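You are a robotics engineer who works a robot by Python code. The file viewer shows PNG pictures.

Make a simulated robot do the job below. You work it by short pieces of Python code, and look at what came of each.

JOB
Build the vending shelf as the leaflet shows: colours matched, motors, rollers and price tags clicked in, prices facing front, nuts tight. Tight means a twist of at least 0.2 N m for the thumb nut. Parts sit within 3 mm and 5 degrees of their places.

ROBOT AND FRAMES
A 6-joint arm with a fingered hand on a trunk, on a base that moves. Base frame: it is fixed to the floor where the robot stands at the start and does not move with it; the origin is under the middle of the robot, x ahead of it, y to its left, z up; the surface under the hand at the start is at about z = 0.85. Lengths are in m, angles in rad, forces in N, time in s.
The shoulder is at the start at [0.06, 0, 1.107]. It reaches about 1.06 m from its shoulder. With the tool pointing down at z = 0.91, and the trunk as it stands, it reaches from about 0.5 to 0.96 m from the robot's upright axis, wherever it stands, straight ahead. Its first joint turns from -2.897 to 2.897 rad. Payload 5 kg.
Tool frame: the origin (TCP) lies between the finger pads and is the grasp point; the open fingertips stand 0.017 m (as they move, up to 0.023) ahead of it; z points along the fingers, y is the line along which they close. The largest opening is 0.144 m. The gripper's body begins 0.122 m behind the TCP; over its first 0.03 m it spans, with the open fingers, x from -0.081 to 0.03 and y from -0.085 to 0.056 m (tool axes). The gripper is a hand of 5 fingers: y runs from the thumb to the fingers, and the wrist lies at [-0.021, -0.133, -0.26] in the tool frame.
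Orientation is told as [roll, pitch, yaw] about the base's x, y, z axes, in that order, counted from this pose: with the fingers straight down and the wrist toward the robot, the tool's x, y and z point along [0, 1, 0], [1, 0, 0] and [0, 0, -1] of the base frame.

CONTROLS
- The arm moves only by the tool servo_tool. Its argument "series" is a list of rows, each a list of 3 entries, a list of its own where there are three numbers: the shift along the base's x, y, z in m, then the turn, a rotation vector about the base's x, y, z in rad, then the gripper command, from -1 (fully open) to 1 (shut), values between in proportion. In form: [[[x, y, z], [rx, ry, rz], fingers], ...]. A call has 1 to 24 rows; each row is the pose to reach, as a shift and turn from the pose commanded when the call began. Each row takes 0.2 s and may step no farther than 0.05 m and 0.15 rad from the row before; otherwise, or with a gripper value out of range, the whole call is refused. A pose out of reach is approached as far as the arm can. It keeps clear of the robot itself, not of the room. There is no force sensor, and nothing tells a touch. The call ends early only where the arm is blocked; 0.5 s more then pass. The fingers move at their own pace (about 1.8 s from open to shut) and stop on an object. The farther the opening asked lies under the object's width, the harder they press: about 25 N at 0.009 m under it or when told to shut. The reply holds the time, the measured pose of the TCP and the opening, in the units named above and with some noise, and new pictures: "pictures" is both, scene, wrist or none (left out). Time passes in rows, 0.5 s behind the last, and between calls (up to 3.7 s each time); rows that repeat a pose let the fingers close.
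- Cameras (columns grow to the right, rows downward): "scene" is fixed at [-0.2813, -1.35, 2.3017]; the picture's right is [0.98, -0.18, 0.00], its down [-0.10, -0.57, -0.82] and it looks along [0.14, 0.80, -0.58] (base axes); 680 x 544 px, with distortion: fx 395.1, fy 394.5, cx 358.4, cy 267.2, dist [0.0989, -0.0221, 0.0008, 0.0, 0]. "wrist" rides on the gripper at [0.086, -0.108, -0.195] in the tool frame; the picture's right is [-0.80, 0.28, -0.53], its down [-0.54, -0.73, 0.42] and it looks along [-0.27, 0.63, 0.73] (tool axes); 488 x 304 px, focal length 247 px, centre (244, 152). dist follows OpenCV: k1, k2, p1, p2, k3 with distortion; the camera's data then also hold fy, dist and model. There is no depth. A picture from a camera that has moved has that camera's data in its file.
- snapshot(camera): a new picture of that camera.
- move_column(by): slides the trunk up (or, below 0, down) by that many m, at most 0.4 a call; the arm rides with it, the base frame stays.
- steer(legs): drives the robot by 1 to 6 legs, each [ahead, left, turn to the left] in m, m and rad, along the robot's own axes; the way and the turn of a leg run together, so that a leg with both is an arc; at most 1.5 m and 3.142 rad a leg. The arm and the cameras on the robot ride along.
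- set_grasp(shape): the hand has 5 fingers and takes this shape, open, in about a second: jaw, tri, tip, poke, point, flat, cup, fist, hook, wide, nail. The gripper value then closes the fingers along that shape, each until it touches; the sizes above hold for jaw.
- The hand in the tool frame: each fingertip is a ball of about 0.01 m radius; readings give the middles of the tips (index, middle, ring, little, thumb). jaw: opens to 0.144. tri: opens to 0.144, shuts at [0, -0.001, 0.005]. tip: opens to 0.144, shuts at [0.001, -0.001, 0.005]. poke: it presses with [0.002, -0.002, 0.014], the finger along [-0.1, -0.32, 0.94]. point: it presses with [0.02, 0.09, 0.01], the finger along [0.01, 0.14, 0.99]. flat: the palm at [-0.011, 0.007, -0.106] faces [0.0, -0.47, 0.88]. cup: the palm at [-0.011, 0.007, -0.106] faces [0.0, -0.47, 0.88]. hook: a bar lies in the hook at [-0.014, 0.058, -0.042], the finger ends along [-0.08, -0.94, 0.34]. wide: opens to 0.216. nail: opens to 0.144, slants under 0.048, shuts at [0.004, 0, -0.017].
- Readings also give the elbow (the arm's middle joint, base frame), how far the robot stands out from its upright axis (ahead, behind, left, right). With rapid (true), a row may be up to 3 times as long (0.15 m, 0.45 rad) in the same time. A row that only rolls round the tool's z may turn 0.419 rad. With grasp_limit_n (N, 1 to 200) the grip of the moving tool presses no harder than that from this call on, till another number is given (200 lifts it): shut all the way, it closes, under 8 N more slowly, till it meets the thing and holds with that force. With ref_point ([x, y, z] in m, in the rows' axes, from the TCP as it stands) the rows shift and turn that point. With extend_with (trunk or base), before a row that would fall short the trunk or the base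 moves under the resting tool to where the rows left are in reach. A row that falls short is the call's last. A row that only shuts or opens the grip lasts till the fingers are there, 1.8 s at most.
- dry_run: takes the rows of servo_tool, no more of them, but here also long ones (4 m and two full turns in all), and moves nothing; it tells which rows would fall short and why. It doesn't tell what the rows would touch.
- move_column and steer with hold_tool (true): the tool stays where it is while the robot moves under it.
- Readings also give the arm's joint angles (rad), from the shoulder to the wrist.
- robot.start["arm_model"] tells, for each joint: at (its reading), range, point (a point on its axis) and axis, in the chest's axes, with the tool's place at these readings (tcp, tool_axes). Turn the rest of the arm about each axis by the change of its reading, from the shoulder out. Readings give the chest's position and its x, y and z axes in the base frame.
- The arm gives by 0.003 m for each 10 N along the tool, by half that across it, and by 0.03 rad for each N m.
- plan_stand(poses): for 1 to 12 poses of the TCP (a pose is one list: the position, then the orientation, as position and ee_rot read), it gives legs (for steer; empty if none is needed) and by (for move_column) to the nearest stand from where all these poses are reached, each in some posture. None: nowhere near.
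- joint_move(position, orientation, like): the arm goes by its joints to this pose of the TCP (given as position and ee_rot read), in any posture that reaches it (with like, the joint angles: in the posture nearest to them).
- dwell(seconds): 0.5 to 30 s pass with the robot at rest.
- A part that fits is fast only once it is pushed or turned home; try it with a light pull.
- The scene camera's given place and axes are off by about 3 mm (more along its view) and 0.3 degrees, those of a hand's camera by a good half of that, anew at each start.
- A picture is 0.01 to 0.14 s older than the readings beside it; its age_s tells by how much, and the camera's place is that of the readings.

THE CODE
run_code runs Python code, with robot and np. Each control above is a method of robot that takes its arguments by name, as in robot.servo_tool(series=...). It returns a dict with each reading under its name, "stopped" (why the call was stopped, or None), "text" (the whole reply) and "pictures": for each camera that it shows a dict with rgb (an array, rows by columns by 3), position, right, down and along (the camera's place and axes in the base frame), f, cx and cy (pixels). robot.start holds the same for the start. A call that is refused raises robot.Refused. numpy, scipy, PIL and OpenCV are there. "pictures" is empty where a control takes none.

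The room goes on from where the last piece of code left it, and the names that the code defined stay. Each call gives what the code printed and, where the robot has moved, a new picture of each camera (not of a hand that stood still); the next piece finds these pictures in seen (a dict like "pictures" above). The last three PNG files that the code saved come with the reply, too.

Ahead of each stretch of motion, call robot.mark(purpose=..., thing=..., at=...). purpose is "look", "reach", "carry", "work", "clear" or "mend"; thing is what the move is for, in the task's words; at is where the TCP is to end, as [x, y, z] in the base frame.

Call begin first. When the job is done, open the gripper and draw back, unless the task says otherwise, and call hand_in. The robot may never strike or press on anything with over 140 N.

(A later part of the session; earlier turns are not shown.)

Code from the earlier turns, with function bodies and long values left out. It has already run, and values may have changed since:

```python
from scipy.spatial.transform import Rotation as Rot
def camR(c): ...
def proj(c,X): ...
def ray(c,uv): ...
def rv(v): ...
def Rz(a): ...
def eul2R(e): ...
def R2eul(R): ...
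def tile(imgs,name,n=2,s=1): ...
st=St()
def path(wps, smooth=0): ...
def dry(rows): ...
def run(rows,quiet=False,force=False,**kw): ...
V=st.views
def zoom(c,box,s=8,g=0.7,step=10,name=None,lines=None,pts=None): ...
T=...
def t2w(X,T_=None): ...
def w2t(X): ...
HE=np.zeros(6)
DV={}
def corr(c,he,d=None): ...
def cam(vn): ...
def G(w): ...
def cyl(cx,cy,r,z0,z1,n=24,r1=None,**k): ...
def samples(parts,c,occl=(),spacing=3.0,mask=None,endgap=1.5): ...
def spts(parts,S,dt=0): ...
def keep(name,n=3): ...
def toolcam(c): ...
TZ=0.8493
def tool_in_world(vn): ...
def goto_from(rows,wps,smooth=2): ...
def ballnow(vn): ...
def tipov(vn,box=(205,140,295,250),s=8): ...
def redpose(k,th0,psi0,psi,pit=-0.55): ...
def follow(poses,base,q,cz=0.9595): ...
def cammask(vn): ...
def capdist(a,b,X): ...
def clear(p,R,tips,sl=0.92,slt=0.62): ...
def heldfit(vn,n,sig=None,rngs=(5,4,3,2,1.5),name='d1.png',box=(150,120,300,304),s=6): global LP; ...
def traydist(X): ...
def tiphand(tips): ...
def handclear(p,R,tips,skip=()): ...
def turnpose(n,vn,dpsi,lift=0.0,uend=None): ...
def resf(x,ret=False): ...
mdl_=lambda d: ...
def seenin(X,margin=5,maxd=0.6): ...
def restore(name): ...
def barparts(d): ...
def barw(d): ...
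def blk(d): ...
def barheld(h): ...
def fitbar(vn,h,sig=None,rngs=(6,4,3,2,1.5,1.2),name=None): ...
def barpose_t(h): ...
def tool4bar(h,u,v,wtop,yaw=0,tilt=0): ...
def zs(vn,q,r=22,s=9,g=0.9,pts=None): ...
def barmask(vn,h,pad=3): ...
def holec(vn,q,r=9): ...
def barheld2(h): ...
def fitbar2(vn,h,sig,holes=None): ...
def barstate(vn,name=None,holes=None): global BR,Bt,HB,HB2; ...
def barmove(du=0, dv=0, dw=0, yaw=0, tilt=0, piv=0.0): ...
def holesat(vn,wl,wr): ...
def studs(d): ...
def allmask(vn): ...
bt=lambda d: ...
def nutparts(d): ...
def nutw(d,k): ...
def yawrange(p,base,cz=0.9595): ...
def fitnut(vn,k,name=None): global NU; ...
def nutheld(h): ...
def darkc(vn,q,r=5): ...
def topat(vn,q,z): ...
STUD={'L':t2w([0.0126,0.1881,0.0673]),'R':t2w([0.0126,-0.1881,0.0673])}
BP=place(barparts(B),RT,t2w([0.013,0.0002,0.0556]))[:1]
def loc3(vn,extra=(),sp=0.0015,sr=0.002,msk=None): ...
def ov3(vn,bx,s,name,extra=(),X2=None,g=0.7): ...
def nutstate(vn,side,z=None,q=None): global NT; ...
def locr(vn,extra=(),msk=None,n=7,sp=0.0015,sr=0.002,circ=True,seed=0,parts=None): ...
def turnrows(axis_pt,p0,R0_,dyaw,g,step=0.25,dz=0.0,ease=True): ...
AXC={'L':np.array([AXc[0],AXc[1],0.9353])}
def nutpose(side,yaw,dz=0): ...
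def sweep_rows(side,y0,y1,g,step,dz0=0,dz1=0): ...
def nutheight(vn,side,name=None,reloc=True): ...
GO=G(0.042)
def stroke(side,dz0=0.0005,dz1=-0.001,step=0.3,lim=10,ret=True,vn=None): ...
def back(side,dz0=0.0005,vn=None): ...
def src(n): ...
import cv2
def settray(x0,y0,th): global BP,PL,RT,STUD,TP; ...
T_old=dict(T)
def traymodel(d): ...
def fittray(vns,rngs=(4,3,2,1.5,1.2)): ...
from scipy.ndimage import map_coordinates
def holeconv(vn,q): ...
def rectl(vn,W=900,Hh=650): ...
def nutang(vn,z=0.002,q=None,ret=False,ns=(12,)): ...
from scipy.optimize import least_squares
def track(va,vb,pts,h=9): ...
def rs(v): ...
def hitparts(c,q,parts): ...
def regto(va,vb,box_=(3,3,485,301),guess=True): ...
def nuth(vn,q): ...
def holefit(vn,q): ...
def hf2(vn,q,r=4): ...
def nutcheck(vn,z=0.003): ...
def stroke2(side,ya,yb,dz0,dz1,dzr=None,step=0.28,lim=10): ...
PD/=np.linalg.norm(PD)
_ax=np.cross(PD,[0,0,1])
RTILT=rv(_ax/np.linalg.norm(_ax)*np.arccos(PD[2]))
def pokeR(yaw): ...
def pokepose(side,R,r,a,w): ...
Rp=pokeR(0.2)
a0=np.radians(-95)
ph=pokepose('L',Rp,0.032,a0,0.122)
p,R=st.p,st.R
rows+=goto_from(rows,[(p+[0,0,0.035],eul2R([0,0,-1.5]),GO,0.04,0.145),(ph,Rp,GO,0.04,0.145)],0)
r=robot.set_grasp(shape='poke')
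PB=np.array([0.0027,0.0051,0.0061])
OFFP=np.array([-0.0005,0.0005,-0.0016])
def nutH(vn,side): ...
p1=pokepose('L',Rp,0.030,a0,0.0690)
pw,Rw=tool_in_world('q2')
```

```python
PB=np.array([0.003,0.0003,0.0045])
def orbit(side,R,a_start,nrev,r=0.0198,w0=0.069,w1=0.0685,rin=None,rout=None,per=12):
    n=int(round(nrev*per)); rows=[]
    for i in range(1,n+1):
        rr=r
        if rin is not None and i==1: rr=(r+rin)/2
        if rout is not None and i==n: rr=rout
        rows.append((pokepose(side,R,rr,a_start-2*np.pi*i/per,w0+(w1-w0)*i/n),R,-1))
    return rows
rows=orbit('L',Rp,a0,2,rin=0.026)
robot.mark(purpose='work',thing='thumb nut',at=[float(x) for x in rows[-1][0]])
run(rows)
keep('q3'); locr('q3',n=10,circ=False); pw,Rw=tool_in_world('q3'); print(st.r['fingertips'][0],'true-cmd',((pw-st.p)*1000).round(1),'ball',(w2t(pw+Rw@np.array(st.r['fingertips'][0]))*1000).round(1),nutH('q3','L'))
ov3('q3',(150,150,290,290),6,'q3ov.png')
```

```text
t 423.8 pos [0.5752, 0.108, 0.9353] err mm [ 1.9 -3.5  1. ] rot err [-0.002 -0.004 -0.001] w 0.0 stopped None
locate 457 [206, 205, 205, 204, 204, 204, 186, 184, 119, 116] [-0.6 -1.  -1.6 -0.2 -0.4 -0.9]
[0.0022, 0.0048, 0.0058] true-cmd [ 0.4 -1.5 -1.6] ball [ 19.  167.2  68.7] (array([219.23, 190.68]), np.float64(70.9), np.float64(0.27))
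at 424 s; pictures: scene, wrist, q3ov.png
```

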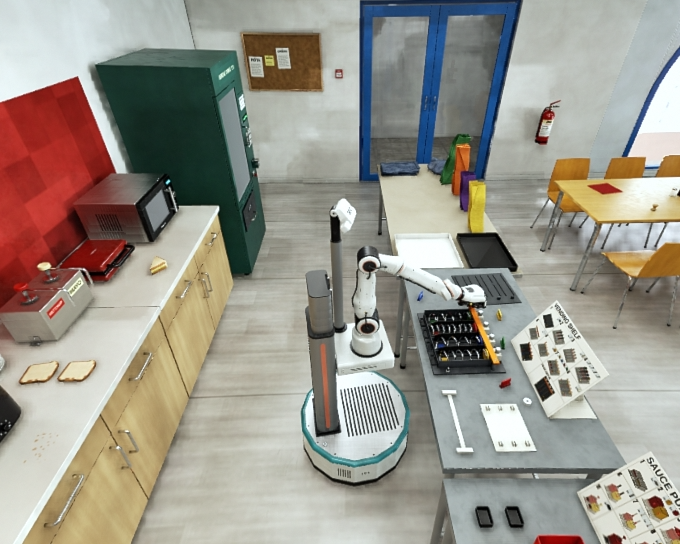

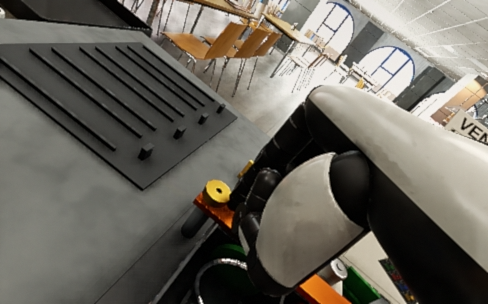

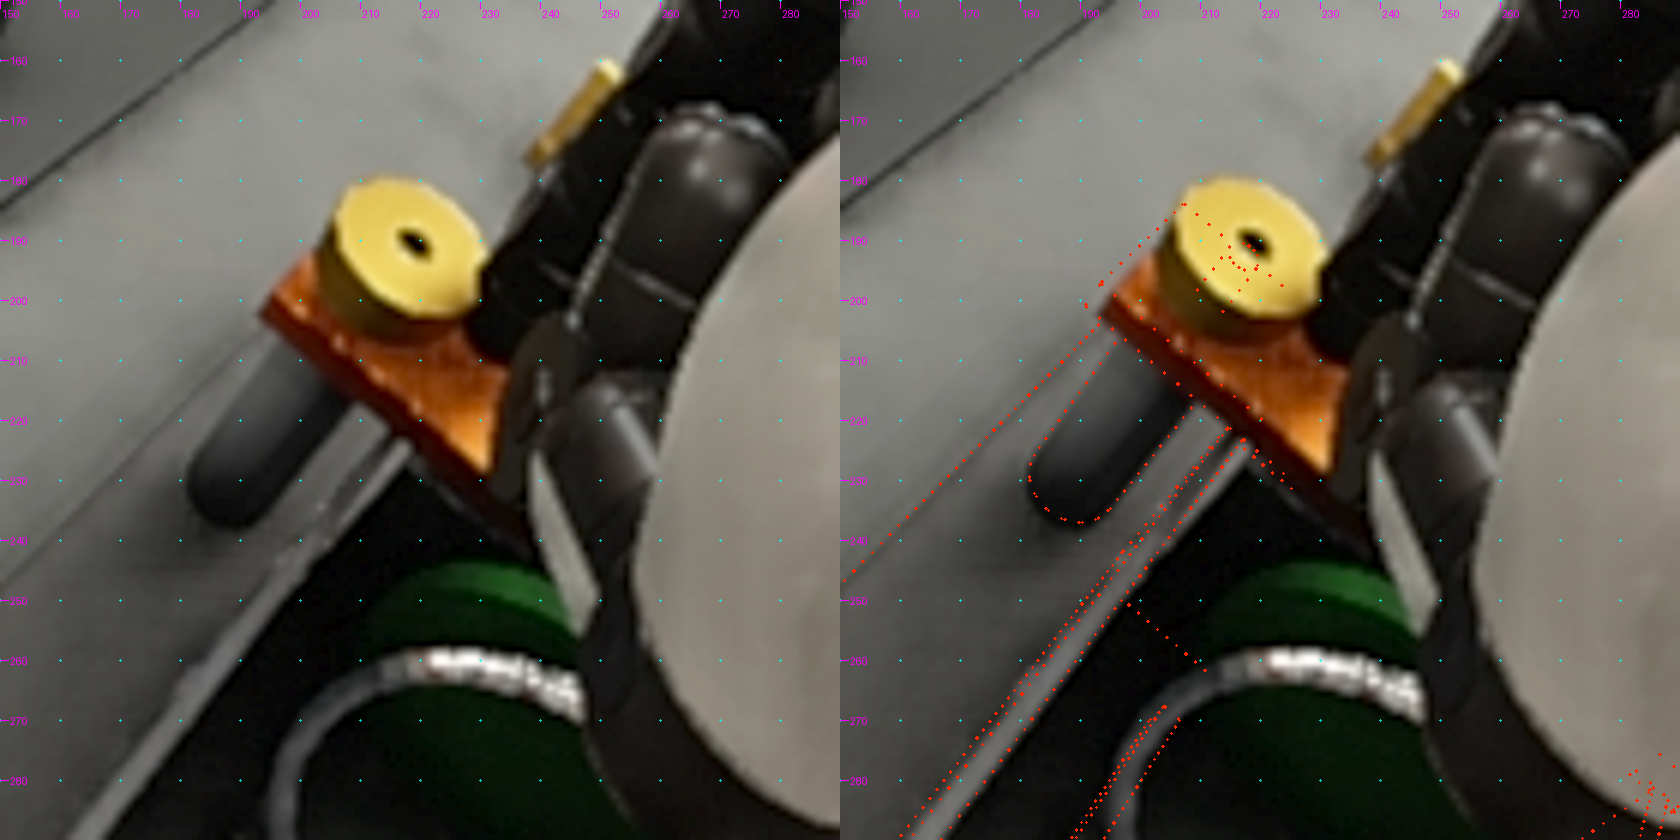

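```python
ims=[]
for vn in ['q2','q3']:
    c=cam(vn); q,w,_=nutH(vn,'L'); bx=(int(q[0])-32,int(q[1])-18,int(q[0])+22,int(q[1])+36)
    top=w/1000; P_=[cyl(*STUD['L'][:2],0.0134,T['z0']+top-0.0093,T['z0']+top,24),cyl(*STUD['L'][:2],0.007,T['z0']+0.0555,T['z0']+top-0.0093,24)]+BP
    X=spts(P_,samples(P_,c,(),1.0,None,0.3))
    ims+=[zoom(c,bx,16,0.6),zoom(c,bx,16,0.6,pts=X)]
tile(ims,'q3fit.png',2)
d=ray(cam('q3'),(219,190)); print(np.degrees(np.arcsin(-d[2])))
```

```text
41.37635245304102
at 424 s; pictures: q3fit.png
```

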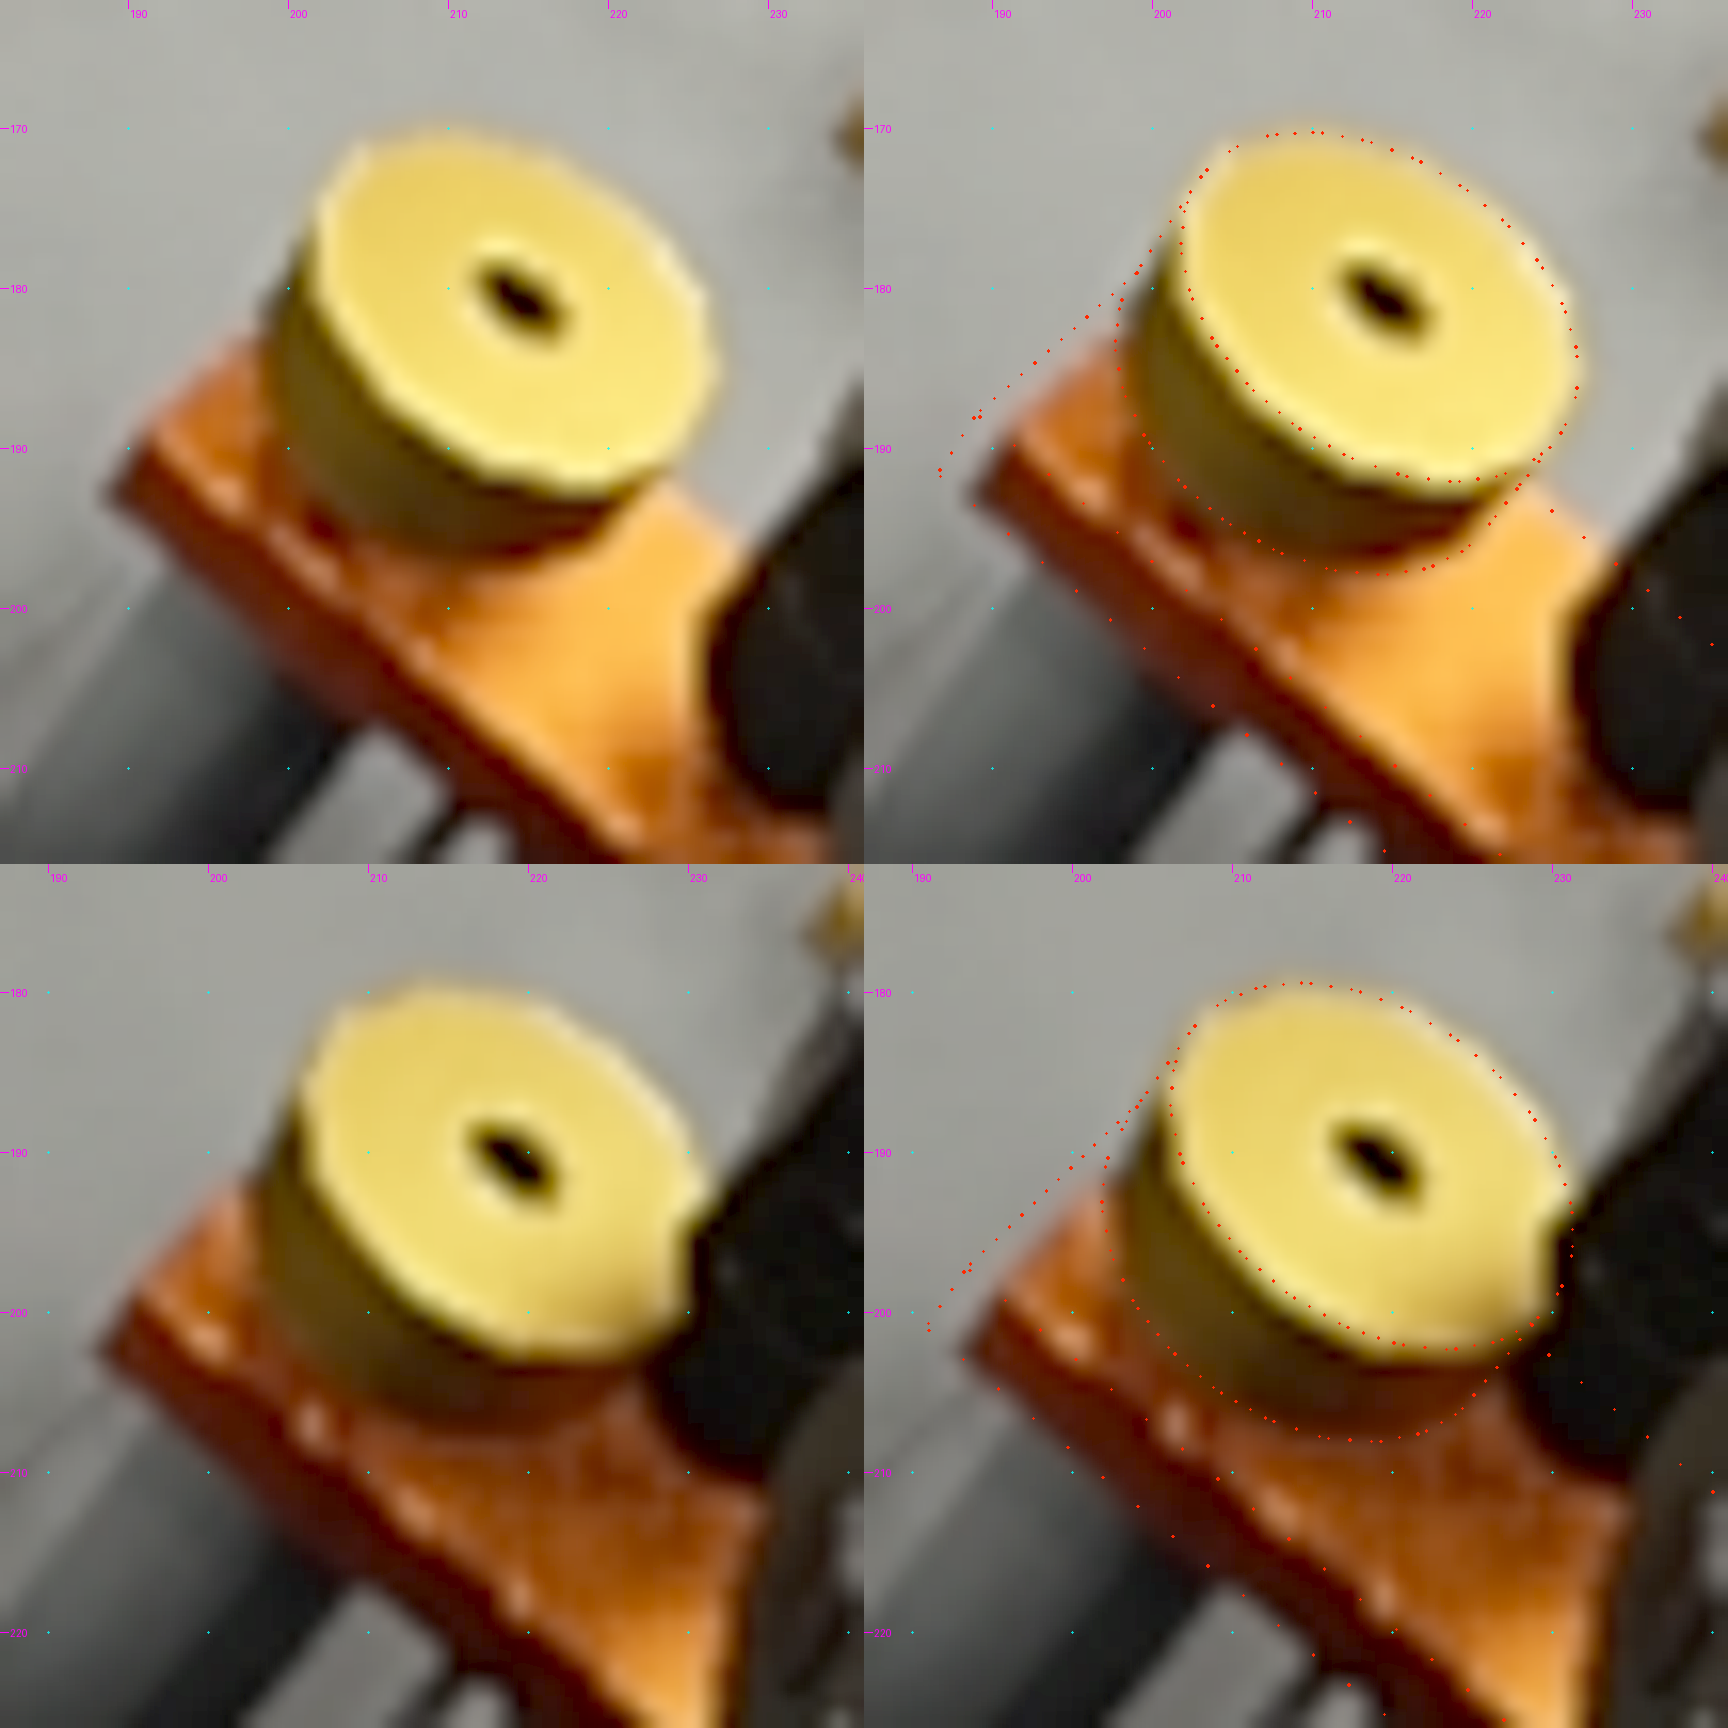

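```python
def nutphase(vn,side,w):
    c=cam(vn); im=V[vn]['rgb'].astype(float); q=nutH(vn,side)[0]; d=ray(c,q); C=c['position']+d*(T['z0']+w-c['position'][2])/d[2]
    a=np.linspace(0,2*np.pi,240,endpoint=False); r=np.linspace(0.0105,0.0165,61)
    P_=C+np.stack([np.cos(a)[:,None]*r,np.sin(a)[:,None]*r,0*a[:,None]*r],-1); uv=proj(c,P_.reshape(-1,3))-0.5
    I=map_coordinates(im[...,1]*0.6+im[...,0]*0.4,[uv[:,1],uv[:,0]],order=3).reshape(len(a),len(r))
    g=np.clip(-np.gradient(I,axis=1),0,None)**3; rr=(g*r).sum(1)/(g.sum(1)+1e-9); w_=((I[:,:8].mean(1)-I[:,-8:].mean(1))>25)*1.0
    A=np.stack([np.ones_like(a)]+[f(n*a) for n in(1,2,3,12) for f in(np.cos,np.sin)],1); ww=w_.copy()
    for it in range(6):
        x=np.linalg.lstsq(A*ww[:,None],rr*ww,rcond=None)[0]; ww=w_/np.sqrt(1+((rr-A@x)/0.00015)**2)
    return round(np.hypot(x[-2],x[-1])*1000,3),round(np.degrees(np.arctan2(x[-1],x[-2])/12)%30,1)
print([(v,nutphase(v,'L',w)) for v,w in(('q1',.0717),('q2',.0717),('q3',.0709))])
def orbit(side,R,yaw,a_start,nrev,rs=0.0185,rh=0.0205,w0=0.069,w1=0.0685,rin=None,per=12):
    n=int(round(nrev*per)); rows=[]
    for i in range(1,n+1):
        a=a_start-2*np.pi*i/per; rr=rs*np.cos(a-yaw)**2+rh*np.sin(a-yaw)**2
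        if rin is not None and i==1: rr=(rr+rin)/2
        rows.append((pokepose(side,R,rr,a,w0+(w1-w0)*i/n),R,-1))
    return rows
run(orbit('L',Rp,0.2,a0,2,w0=0.0683,w1=0.068))
def pcheck(vn,side):
    keep(vn); locr(vn,n=10,circ=False); pw,Rw=tool_in_world(vn); h=nutH(vn,side); print(st.r['fingertips'][0],'true-cmd',((pw-st.p)*1000).round(1),'ball',(w2t(pw+Rw@np.array(st.r['fingertips'][0]))*1000).round(1),h,nutphase(vn,side,h[1]/1000))
pcheck('q4','L')
tile([zoom(V[v],(185,170,245,230),14,0.6) for v in('q3','q4')],'q4z.png',2)
```

```text
[('q1', (np.float64(0.171), np.float64(17.5))), ('q2', (np.float64(0.148), np.float64(17.3))), ('q3', (np.float64(0.114), np.float64(23.2)))]
t 429.1 pos [0.5732, 0.1115, 0.935] err mm [-0.   0.5  1.2] rot err [-0.002 -0.004  0.001] w 0.0 stopped None
locate 452 [61, 60, 58, 58, 57, 57, 55, 54, 54, 53] [ 1.4 -0.4  0.9 -0.1 -0.5  0.1]
code270:6: RuntimeWarning: invalid value encountered in divide
  w=np.clip((0.88*ref-o)/(0.4*ref),0,1)*(rr<r); q=np.array([(w*(xx+0.5)).sum(),(w*(yy+0.5)).sum()])/w.sum()
Traceback (most recent call last):
  File "code281", line 22, in <module>
    pcheck('q4','L')
    ~~~~~~^^^^^^^^^^
  File "code281", line 21, in pcheck
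    keep(vn); locr(vn,n=10,circ=False); pw,Rw=tool_in_world(vn); h=nutH(vn,side); print(st.r['fingertips'][0],'true-cmd',((pw-st.p)*1000).round(1),'ball',(w2t(pw+Rw@np.array(st.r['fingertips'][0]))*1000).round(1),h,nutphase(vn,side,h[1]/1000))
                                                                   ~~~~^^^^^^^^^
  File "code278", line 4, in nutH
    q=hf2(vn,uv[150],4); q=holefit(vn,q); d=np.linalg.norm(uv-q,axis=1); k=d.argmin(); return q.round(2),round(ws[k]*1000,2),round(d[k],2)
  File "code270", line 5, in hf2
    yy,xx=np.mgrid[int(q[1])-r:int(q[1])+r+1,int(q[0])-r:int(q[0])+r+1]; o=I[yy,xx]; ref=np.percentile(o,70); rr=np.hypot(xx+0.5-q[0],yy+0.5-q[1])
                   ~~~^^^^^^
ValueError: cannot convert float NaN to integer
at 429 s; pictures: scene, wrist
```

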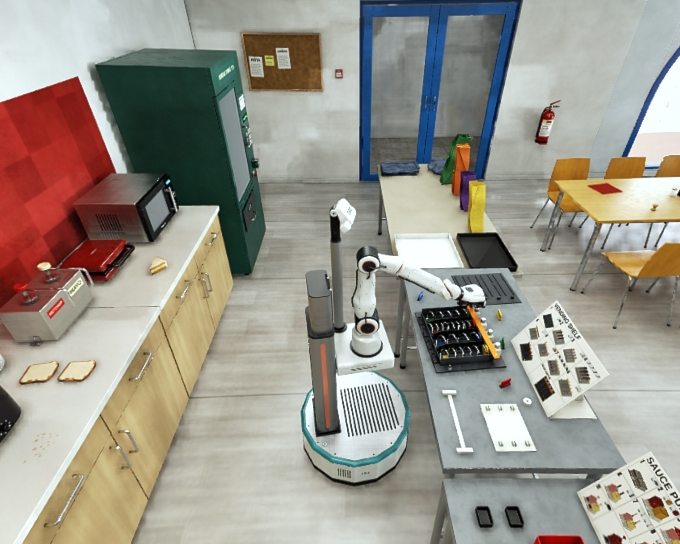

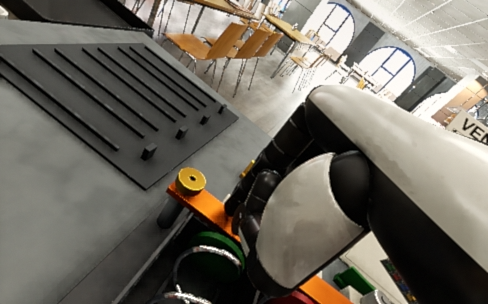

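```python
keep_s=robot.snapshot(camera='scene')['pictures']['scene']
zoom(V['q4'],(100,120,380,304),6,0.7,name='q4full.png')
zoom(keep_s,(400,270,540,400),10,0.7,name='q4scene.png')
print(st.r['fingertips'],st.r['position'],st.p)
```

```text
[[0.0044, -0.0028, 0.0029], [-0.0118, -0.0047, -0.0672], [-0.0356, -0.0098, -0.0787], [-0.052, -0.0114, -0.0876], [0.0088, -0.0055, -0.0578]] [0.5732, 0.1115, 0.935] [0.5732 0.111  0.9338]
at 429 s; pictures: q4full.png, q4scene.png
```

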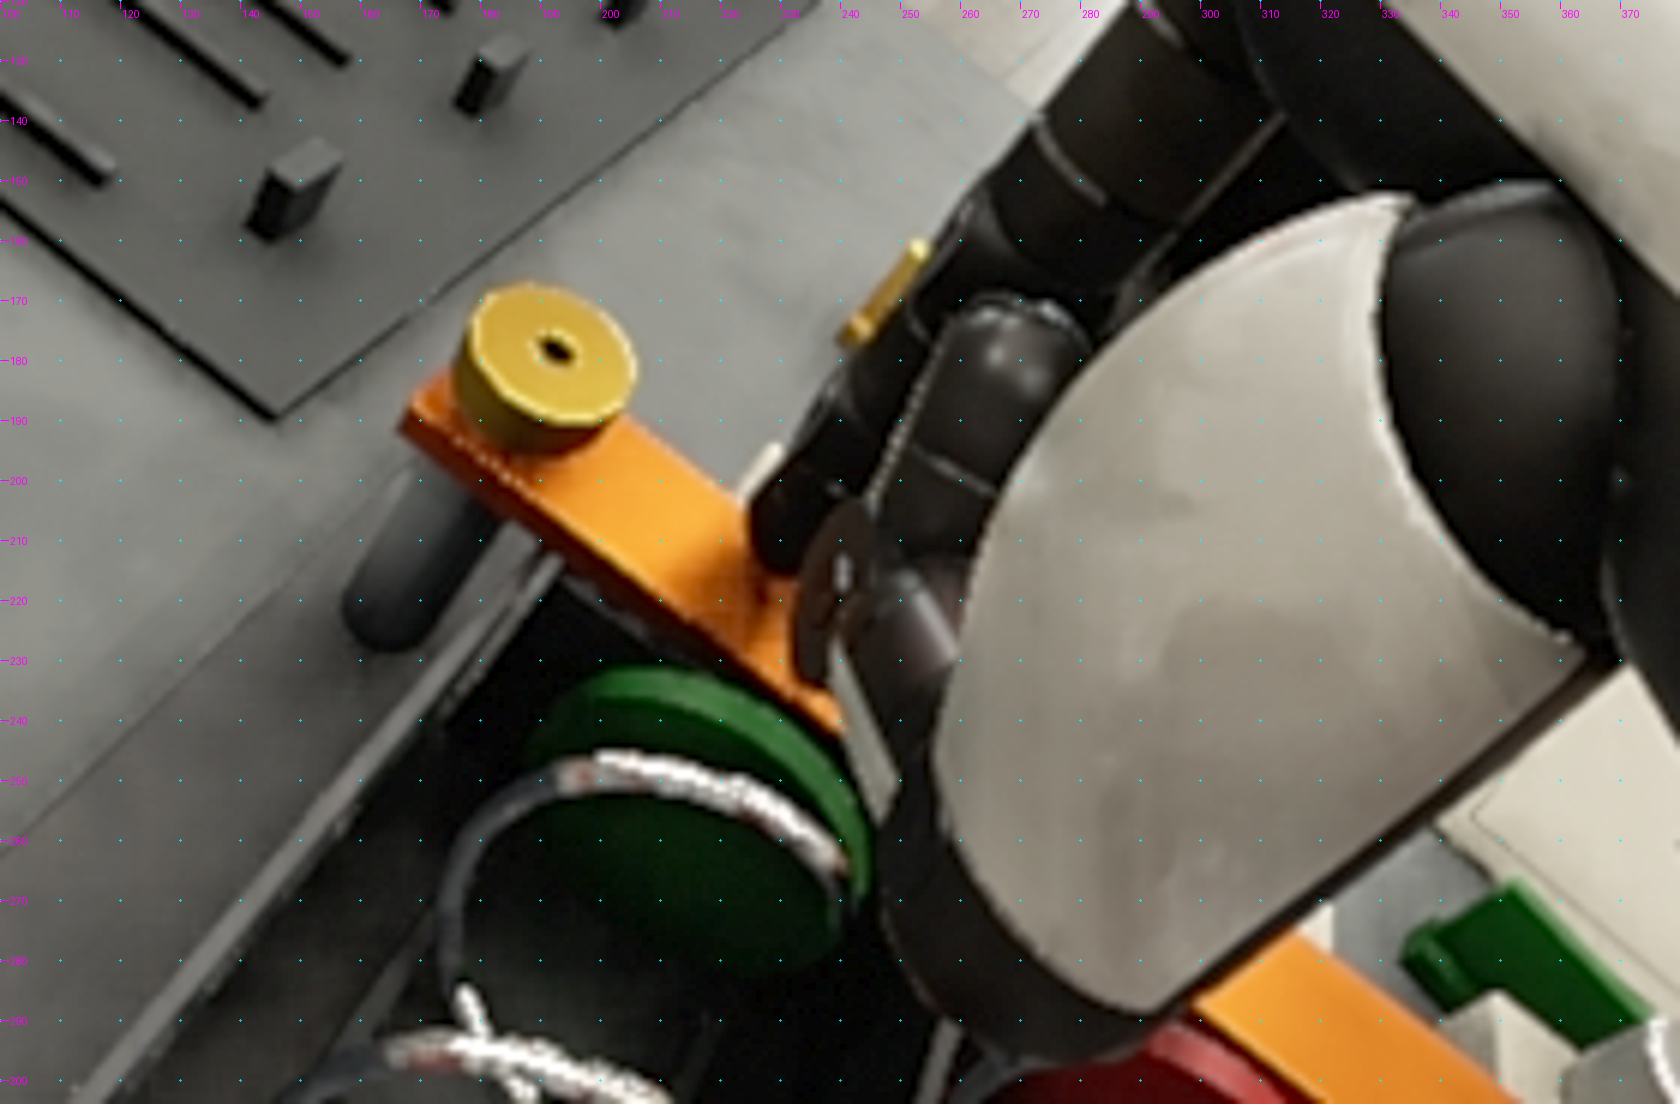

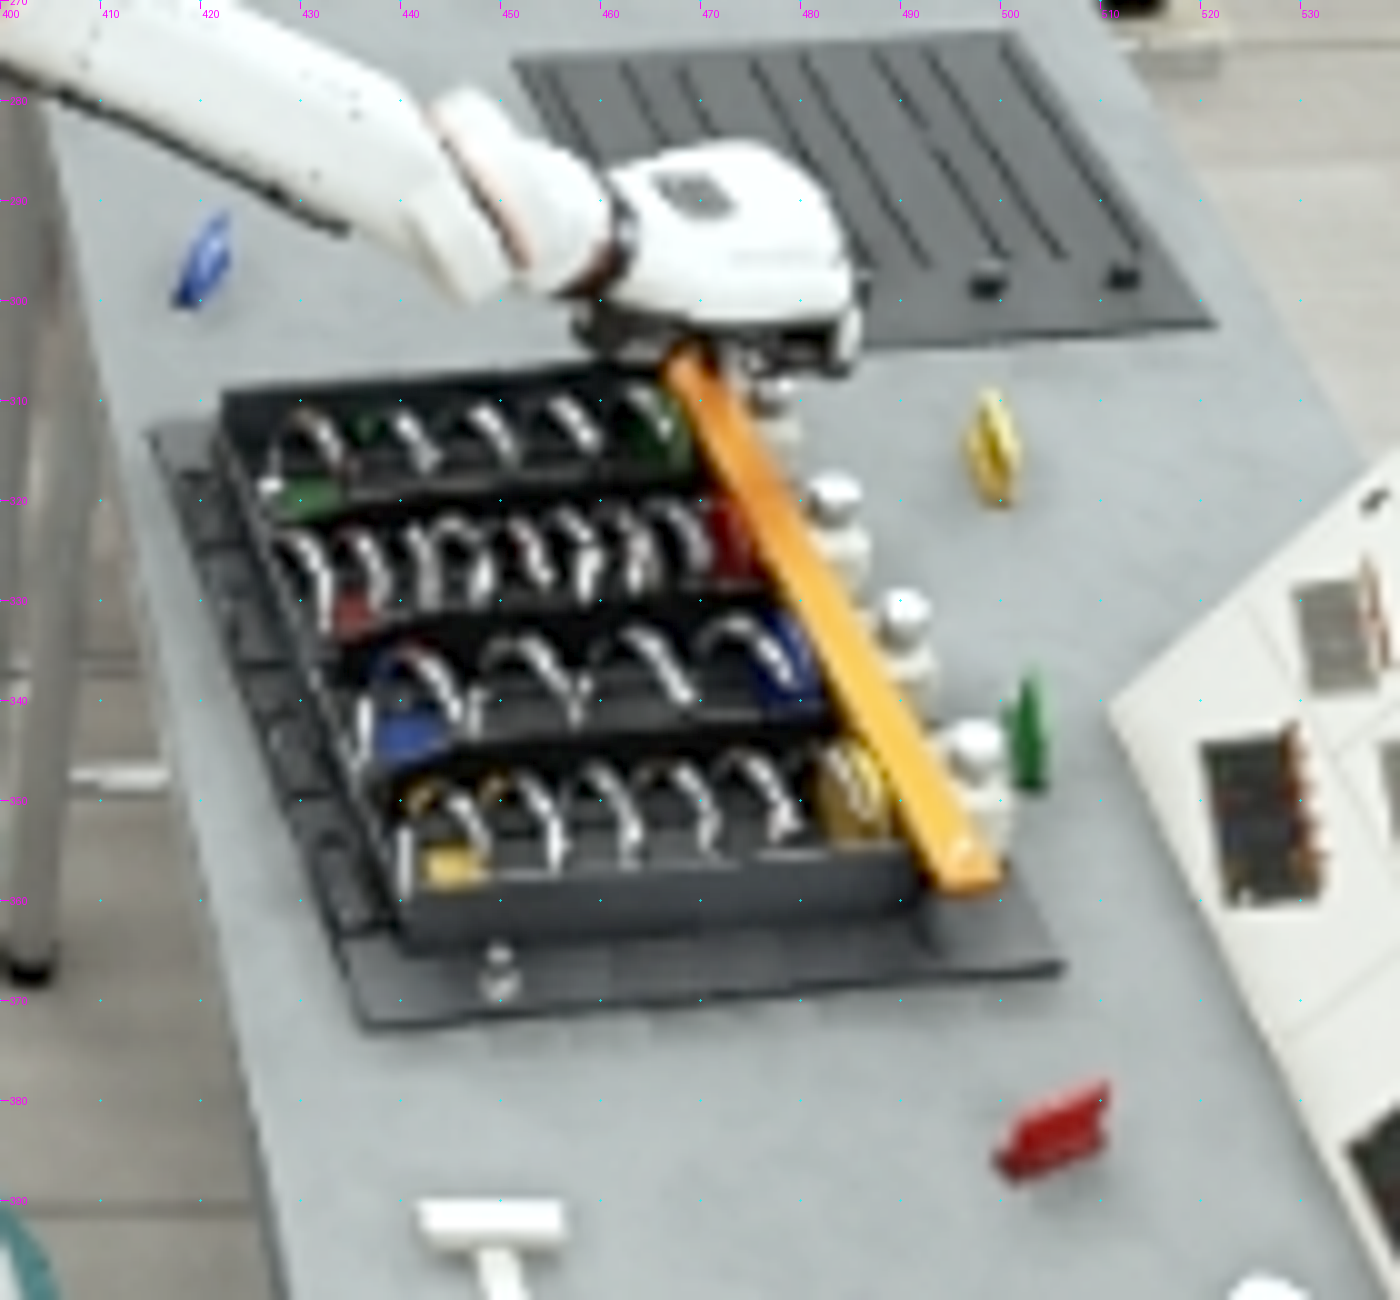

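```python
def regbg(va,vb,pts,z=None,h=7):
    c1=cam(va); Xs=[]
    for p_ in pts:
        d=ray(c1,p_); Xs.append(c1['position']+d*min(((TZ+0.006 if z is None else z)-c1['position'][2])/d[2] if d[2]<-0.05 else 5,5))
    Xs=np.array(Xs); c2=corr(V[vb],HE); g=proj(c2,Xs)
    A=cv2.cvtColor(V[va]['rgb'],cv2.COLOR_RGB2GRAY); Bm=cv2.cvtColor(V[vb]['rgb'],cv2.COLOR_RGB2GRAY); Bm=np.clip(Bm*(A.mean()/Bm.mean()),0,255).astype(np.uint8)
    q,s,e=cv2.calcOpticalFlowPyrLK(A,Bm,(np.array(pts)-0.5).astype(np.float32).reshape(-1,1,2),(g-0.5).astype(np.float32).reshape(-1,1,2),winSize=(2*h+1,2*h+1),maxLevel=1,flags=cv2.OPTFLOW_USE_INITIAL_FLOW); q=q.reshape(-1,2)+0.5
    rs=lambda v:np.r_[(proj(corr(c2,np.zeros(6),v),Xs)-q).ravel()/0.2,v/np.array([.0015]*3+[.003]*3)]
    o=least_squares(rs,np.zeros(6),loss='soft_l1',x_scale=1e-3); print('regbg',(o.x*1000).round(1),(rs(o.x)[:-6]*0.2).round(1)); return o.x
DV['q4']=regbg('q3','q4',[(142,190),(146,153),(180,132),(203,119),(220,108),(115,150),(141,136),(158,130),(236,119),(32,52),(58,50)])
def backp(vn,q,w): c=cam(vn); d=ray(c,q); return c['position']+d*(T['z0']+w-c['position'][2])/d[2]
Xn=backp('q4',(192.5,178.4),0.0700); print('nut',Xn,Xn-STUD['L'])
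for q in[(190,213.5),(115,300)]: print(backp('q4',q,0.0485))
a,b=backp('q4',(190,213.5),0.0485),backp('q4',(115,300),0.0485); th=np.arctan2(*(a-b)[[1,0]]); print(th)
T2={k:T[k] for k in('x0','y0','th')}
o=Xn-Rz(th)@np.array([0.0126,0.1881,0]); settray(o[0],o[1],th)
d=fittray(['q4'],(6,4,3,2,1.5,1.2)); settray(T['x0']+d['dx'],T['y0']+d['dy'],T['th']+d['dth']); print({k:round(float(T[k]),4) for k in('x0','y0','th')},STUD)
print('centre moved',t2w([-0.097,0,0])-t2w([-0.097,0,0],T_old),np.degrees(T['th']-T_old['th']))
ov3('q4',(100,120,380,304),3,'q4ov.png'); print(nutH('q4','L'),nutphase('q4','L',0.070))
```

```text
regbg [-1.2 -0.3 -1.8  0.9  1.1 -1.8] [-0.4 -0.2 -0.1  0.   0.1 -0.1 -0.2  0.2  0.5 -0.   0.1  0.1  0.1  0.2  0.1  0.3 -0.1 -0.1  0.1 -0.  -0.2 -0.1]
nut [0.5669 0.1643 0.9303] [-0.0086  0.0289  0.0027]
[0.5506 0.1473 0.9088]
[0.4638 0.1537 0.9088]
-0.0731151136248643
n [441] med res 0.19 dx=3.5(0.1) dy=-0.8(0.0) dth=22.2(0.8)
{'x0': 0.5441, 'y0': -0.0232, 'th': -0.0509} {'L': array([0.5662, 0.1641, 0.9276]), 'R': array([ 0.5471, -0.2117,  0.9276])}
centre moved [-0.0053  0.0209  0.    ] 5.328532812217383
(array([192.74, 178.62]), np.float64(70.55), np.float64(0.14)) (np.float64(0.138), np.float64(23.8))
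at 429 s; pictures: q4ov.png
```

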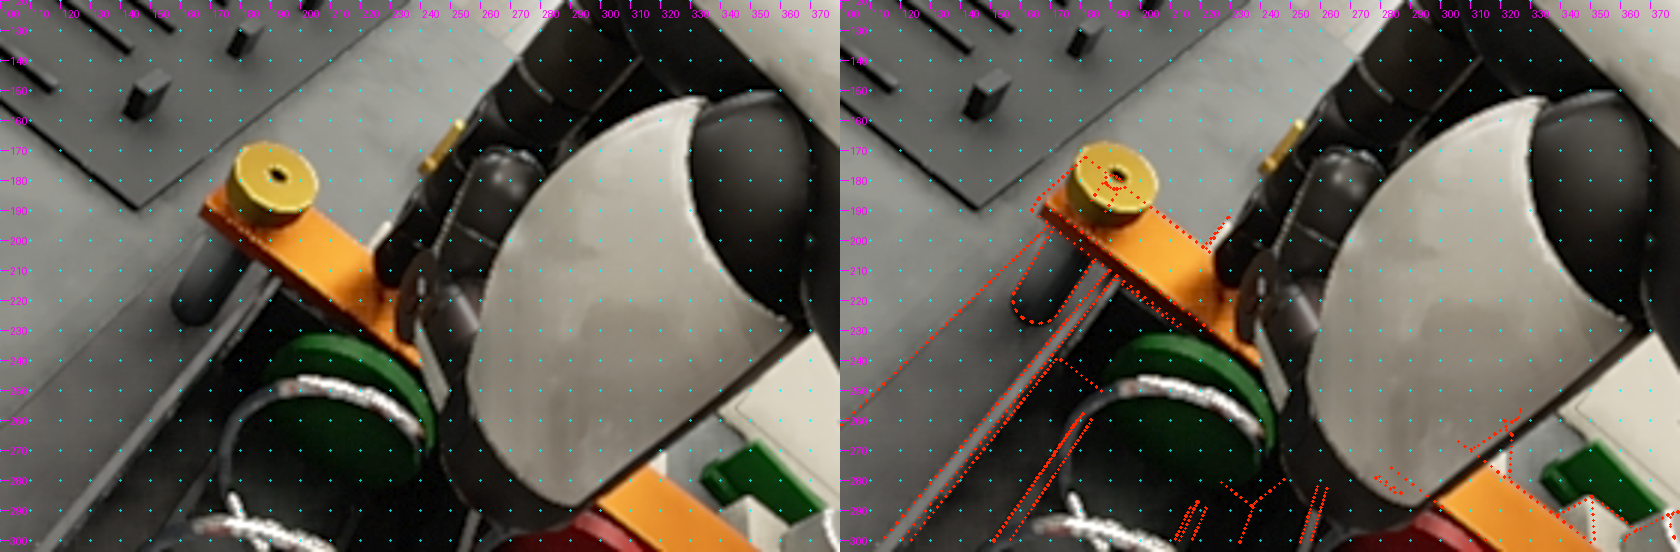

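```python
AXC['L']=np.array([STUD['L'][0]-0.0003,STUD['L'][1]-0.0008,0.9353])
p,R=nutpose('L',0.3,0.048)
robot.mark(purpose='reach',thing='thumb nut',at=[float(x) for x in nutpose('L',0.3,0)[0]])
run(path([(st.p+[0,0,0.025],None,-1,0.03),(p,R,-1,0.03,0.1)],1))
r=robot.set_grasp(shape='tri'); st.r=r; st.g=-1
p1,_=nutpose('L',0.3,0.020)
run([(p+(p1-p)*t,R,GO) for t in (0.1,0.25,0.4,0.55,0.7,0.85,1.0)])
keep('q5'); locr('q5',n=10); pw,Rw=tool_in_world('q5'); print('true-cmd',((pw-st.p)*1000).round(1),nutH('q5','L'),'nut in tool',((STUD['L']+[0,0,0.0037]-pw)@Rw*1000).round(1))
ov3('q5',(130,130,330,304),4,'q5ov.png')
```

```text
t 430.6 pos [0.5655, 0.1619, 0.9841] err mm [ 1.2 -0.5  0.8] rot err [-0.006 -0.005 -0.001] w 0.0 stopped None
t 433.5 pos [0.5646, 0.1613, 0.9556] err mm [ 0.3 -1.1  0.3] rot err [-0.003 -0.004 -0.001] w 0.043 stopped None
locate 477 [283, 283, 283, 283, 283, 282, 282, 282, 258, 245] [-1.7 -0.2  2.   1.3  1.2  0.5]
true-cmd [-1.8  1.1  0.8] (array([229.64, 210.  ]), np.float64(70.45), np.float64(0.12)) nut in tool [-0.6  3.6 24.8]
at 433 s; pictures: scene, wrist, q5ov.png
```

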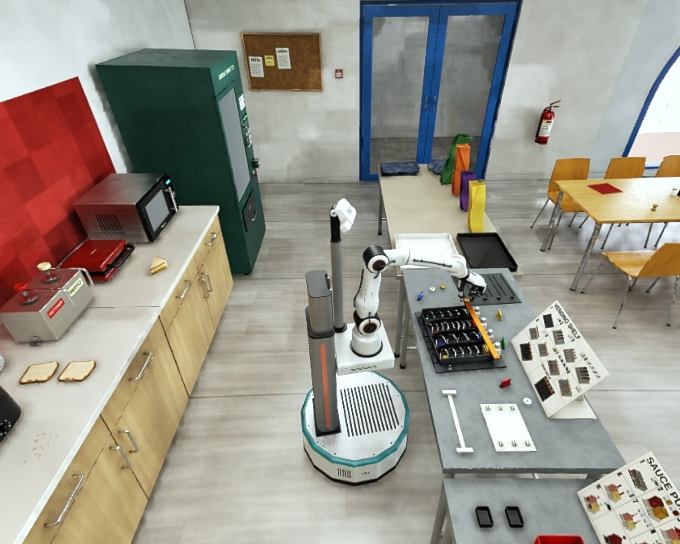

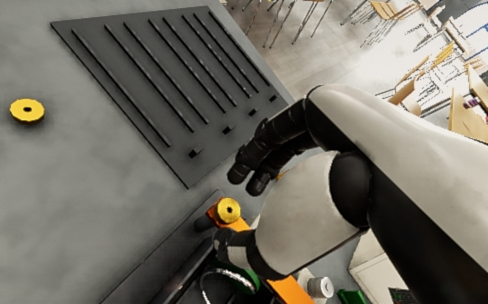

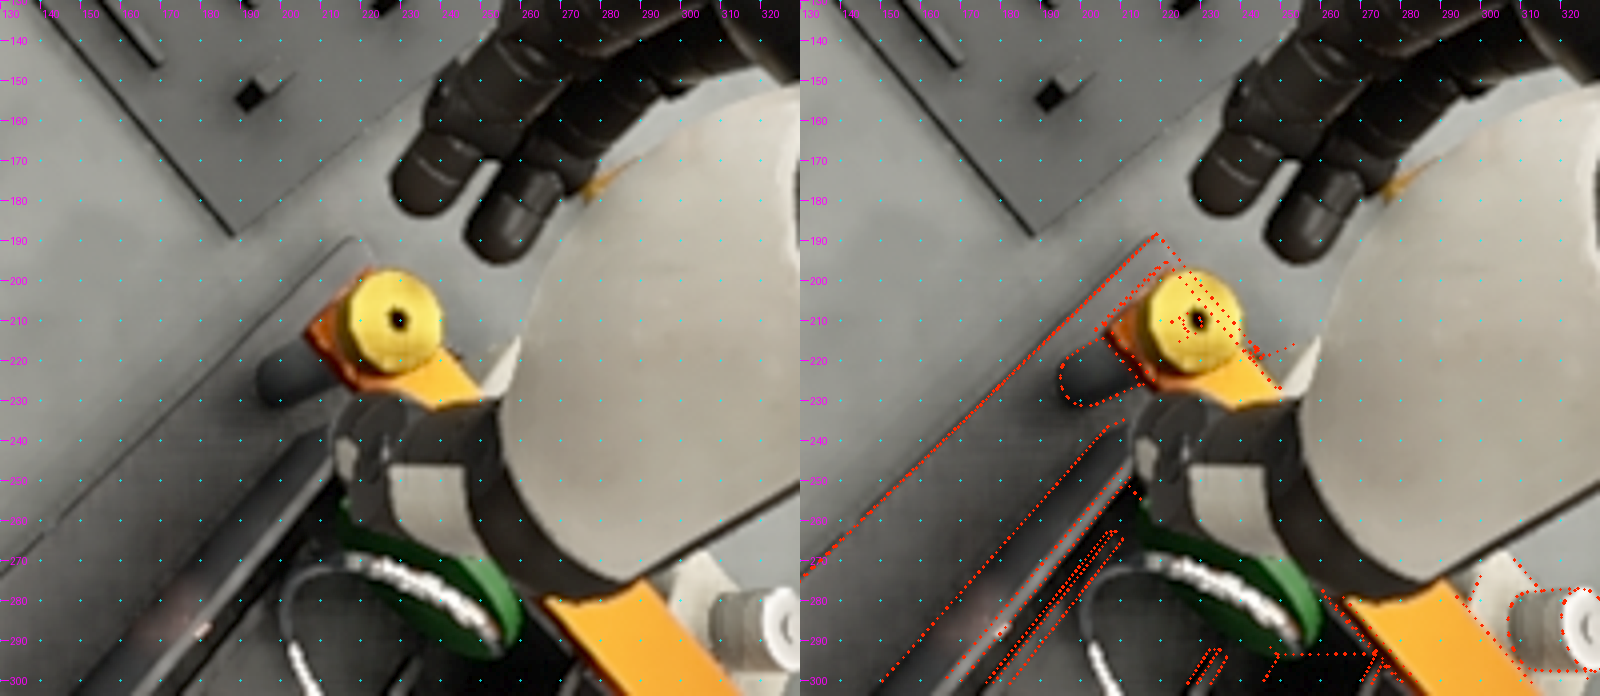

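```python
AXC['L']=AXC['L']+[0.0015,-0.0007,0]
GT=G(0.006)
p,R=nutpose('L',0.3,-0.0017)
rows=path([(p+[0,0,0.006],R,GO,0.02),(p,R,GO)])+[(p,R,GT)]*2
run(rows,grasp_limit_n=20)
def tcheck(vn,side):
    keep(vn); locr(vn,n=8); pw,Rw=tool_in_world(vn); q=holefit(vn,np.array([239.5,204.5])); c=cam(vn); ws=np.linspace(0.064,0.080,321); uv=proj(c,np.array([STUD[side]+[0,0,w-0.0673] for w in ws])); d=np.linalg.norm(uv-q,axis=1)
    print(vn,'hole',q.round(1),'w %.2f miss %.2f'%(ws[d.argmin()]*1000,d.min()),'phase',[float(x) for x in nutang(vn,0.003,q)[0][1:3]],'tcp',(w2t(pw)*1000).round(1),'yaw err %.4f'%(R2eul(Rw)[2]-R2eul(st.R)[2]),(np.array(st.r['fingertips'])[[0,1,4]]*1000).round(1).tolist()); return q
tcheck('q6','L')
rows=[nutpose('L',y,-0.0017)+(GT,) for y in (0.17,0.04)]
robot.mark(purpose='work',thing='thumb nut',at=[float(x) for x in rows[-1][0]])
run(rows,force=True); tcheck('q7','L')
tile([zoom(V[v],(205,170,275,240),12,0.8) for v in('q6','q7')],'q7z.png',2)
```

```text
t 435.9 pos [0.5679, 0.1623, 0.9346] err mm [2.1 0.6 1. ] rot err [-0.003 -0.005 -0.003] w 0.0165 stopped None
locate 484 [291, 291, 291, 263, 260, 253, 249, 238] [-1.9  0.6  0.7  0.6  1.1  0.1]
q6 hole [240.5 205.4] w 70.45 miss 0.11 phase [0.071, 22.8] tcp [ 10.1 187.9  73.9] yaw err -0.0010 [[12.8, 16.1, 6.2], [-11.8, 17.7, 4.7], [0.8, -20.6, 3.6]]
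t 436.8 pos [0.5659, 0.1633, 0.9338] err mm [0.3 1.1 0.2] rot err [-0.002 -0.004 -0.   ] w 0.0165 stopped None
locate 486 [294, 293, 293, 293, 293, 293, 293, 167] [-1.  -1.   0.7  1.   0.2 -0.8]
q7 hole [241.2 205.3] w 70.65 miss 0.57 phase [0.168, 9.6] tcp [ 10.  188.3  73. ] yaw err -0.0008 [[13.2, 15.5, 5.3], [-13.4, 18.2, 5.9], [-2.0, -20.2, 4.4]]
at 437 s; pictures: scene, wrist, q7z.png
```

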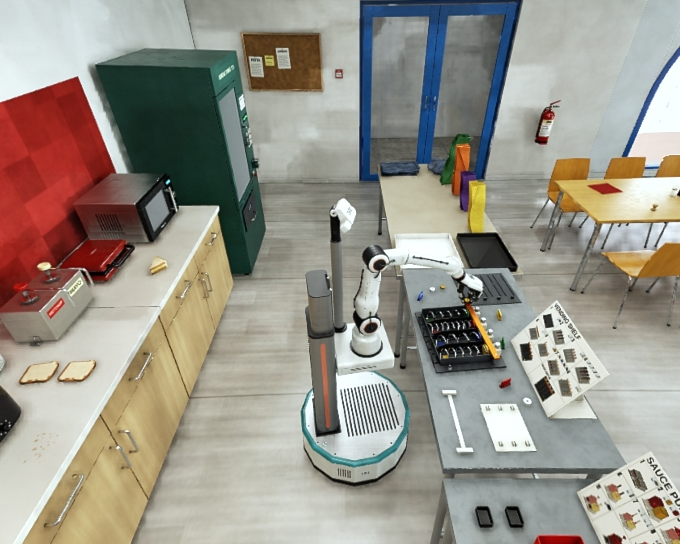

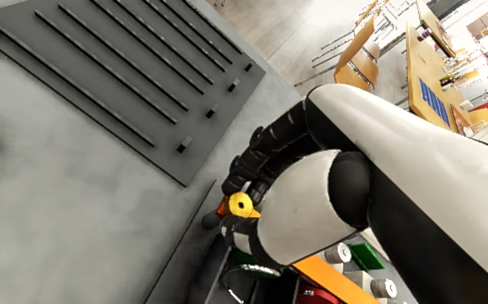

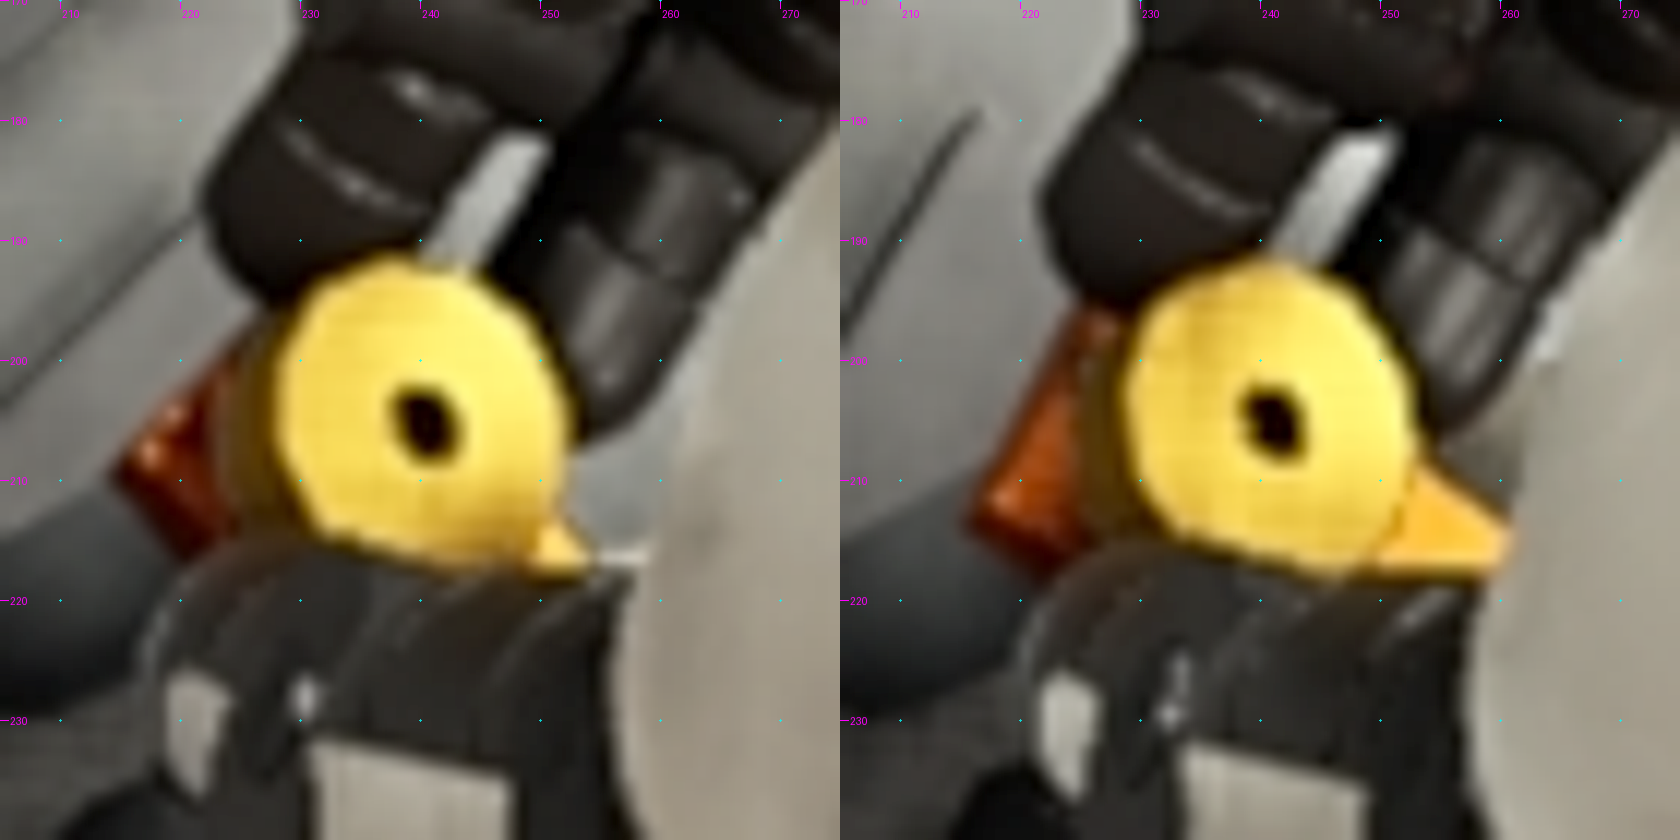

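```python
cmds={'n9':-2.15,'n11e':-2.2,'n12e':-2.2,'n13':1.9,'n14':1.638,'n15':-0.25,'n16':-2.2,'n17':-2.2,'q5':0.3,'q6':0.3,'q7':0.04}
for vn,y in cmds.items():
    pw,Rw=tool_in_world(vn); er=Rot.from_matrix(Rw@eul2R([0,0,y]).T).as_rotvec(); c0=corr(V[vn],HE); ct=toolcam(V[vn]); R0=camR(c0).T@camR(ct); e0=Rot.from_matrix(R0@eul2R([0,0,y]).T).as_rotvec()
    print(vn,y,'located',(er*1000).round(1),'read',(e0*1000).round(1))
print(st.r['text'])
```

```text
n9 -2.15 located [-11.   -1.2  -3.1] read [   0.    0. 2150.]
n11e -2.2 located [   3.7    6.3 2148.8] read [   0.    0. 2200.]
n12e -2.2 located [  -3.6    7.  2196.5] read [   0.   -0. 2200.]
n13 1.9 located [  -7.3   -7.5 2193.7] read [   -0.     0. -1900.]
n14 1.638 located [   -5.3    -0.1 -1900.7] read [   -0.    -0. -1638.]
n15 -0.25 located [   -0.5     1.  -1639. ] read [ -0.  -0. 250.]
n16 -2.2 located [ -2.1  10.6 252.5] read [  -0.   -0. 2200.]
n17 -2.2 located [  -3.5    3.  2195.6] read [  -0.    0. 2200.]
q5 0.3 located [  -3.6    3.  2200.9] read [  -0.   -0. -300.]
q6 0.3 located [   0.3    0.4 -300.8] read [   0.   -0. -300.]
q7 0.04 located [   1.2    4.5 -299.6] read [ -0.  -0. -40.]
time_s: 436.8
position: [0.5659, 0.1633, 0.9338]
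ee_rot: [-0.002, -0.004, 0.04]
gripper_width: 0.0165
shape: tri
fingertips: [[0.0132, 0.0155, 0.0053], [-0.0134, 0.0182, 0.0059], [-0.0366, -0.0068, -0.094], [-0.0522, -0.0081, -0.1001], [-0.002, -0.0202, 0.0044]]
joint angles: [-0.138, -0.007, 0.0, 1.97, -0.295, 0.621, 0.047]
elbow: [0.0416, 0.0775, 1.3146]
joints allow a turn about the tool's z of: [2.443, 0.0]
trunk travel left (down, up): [-0.37, 0.22]
robot x, y, heading: [-0.051, 0.072, 0.017]
stands out: [0.696, 0.319, 0.319, 0.319]
chest position: [-0.0523, 0.0692, 0.9607]
chest axes: [[0.9999, 0.0152, -0.0006], [-0.0152, 0.9999, -0.0008], [0.0006, 0.0008, 1.0]]
at 437 s; pictures: none, as the robot has not moved
```

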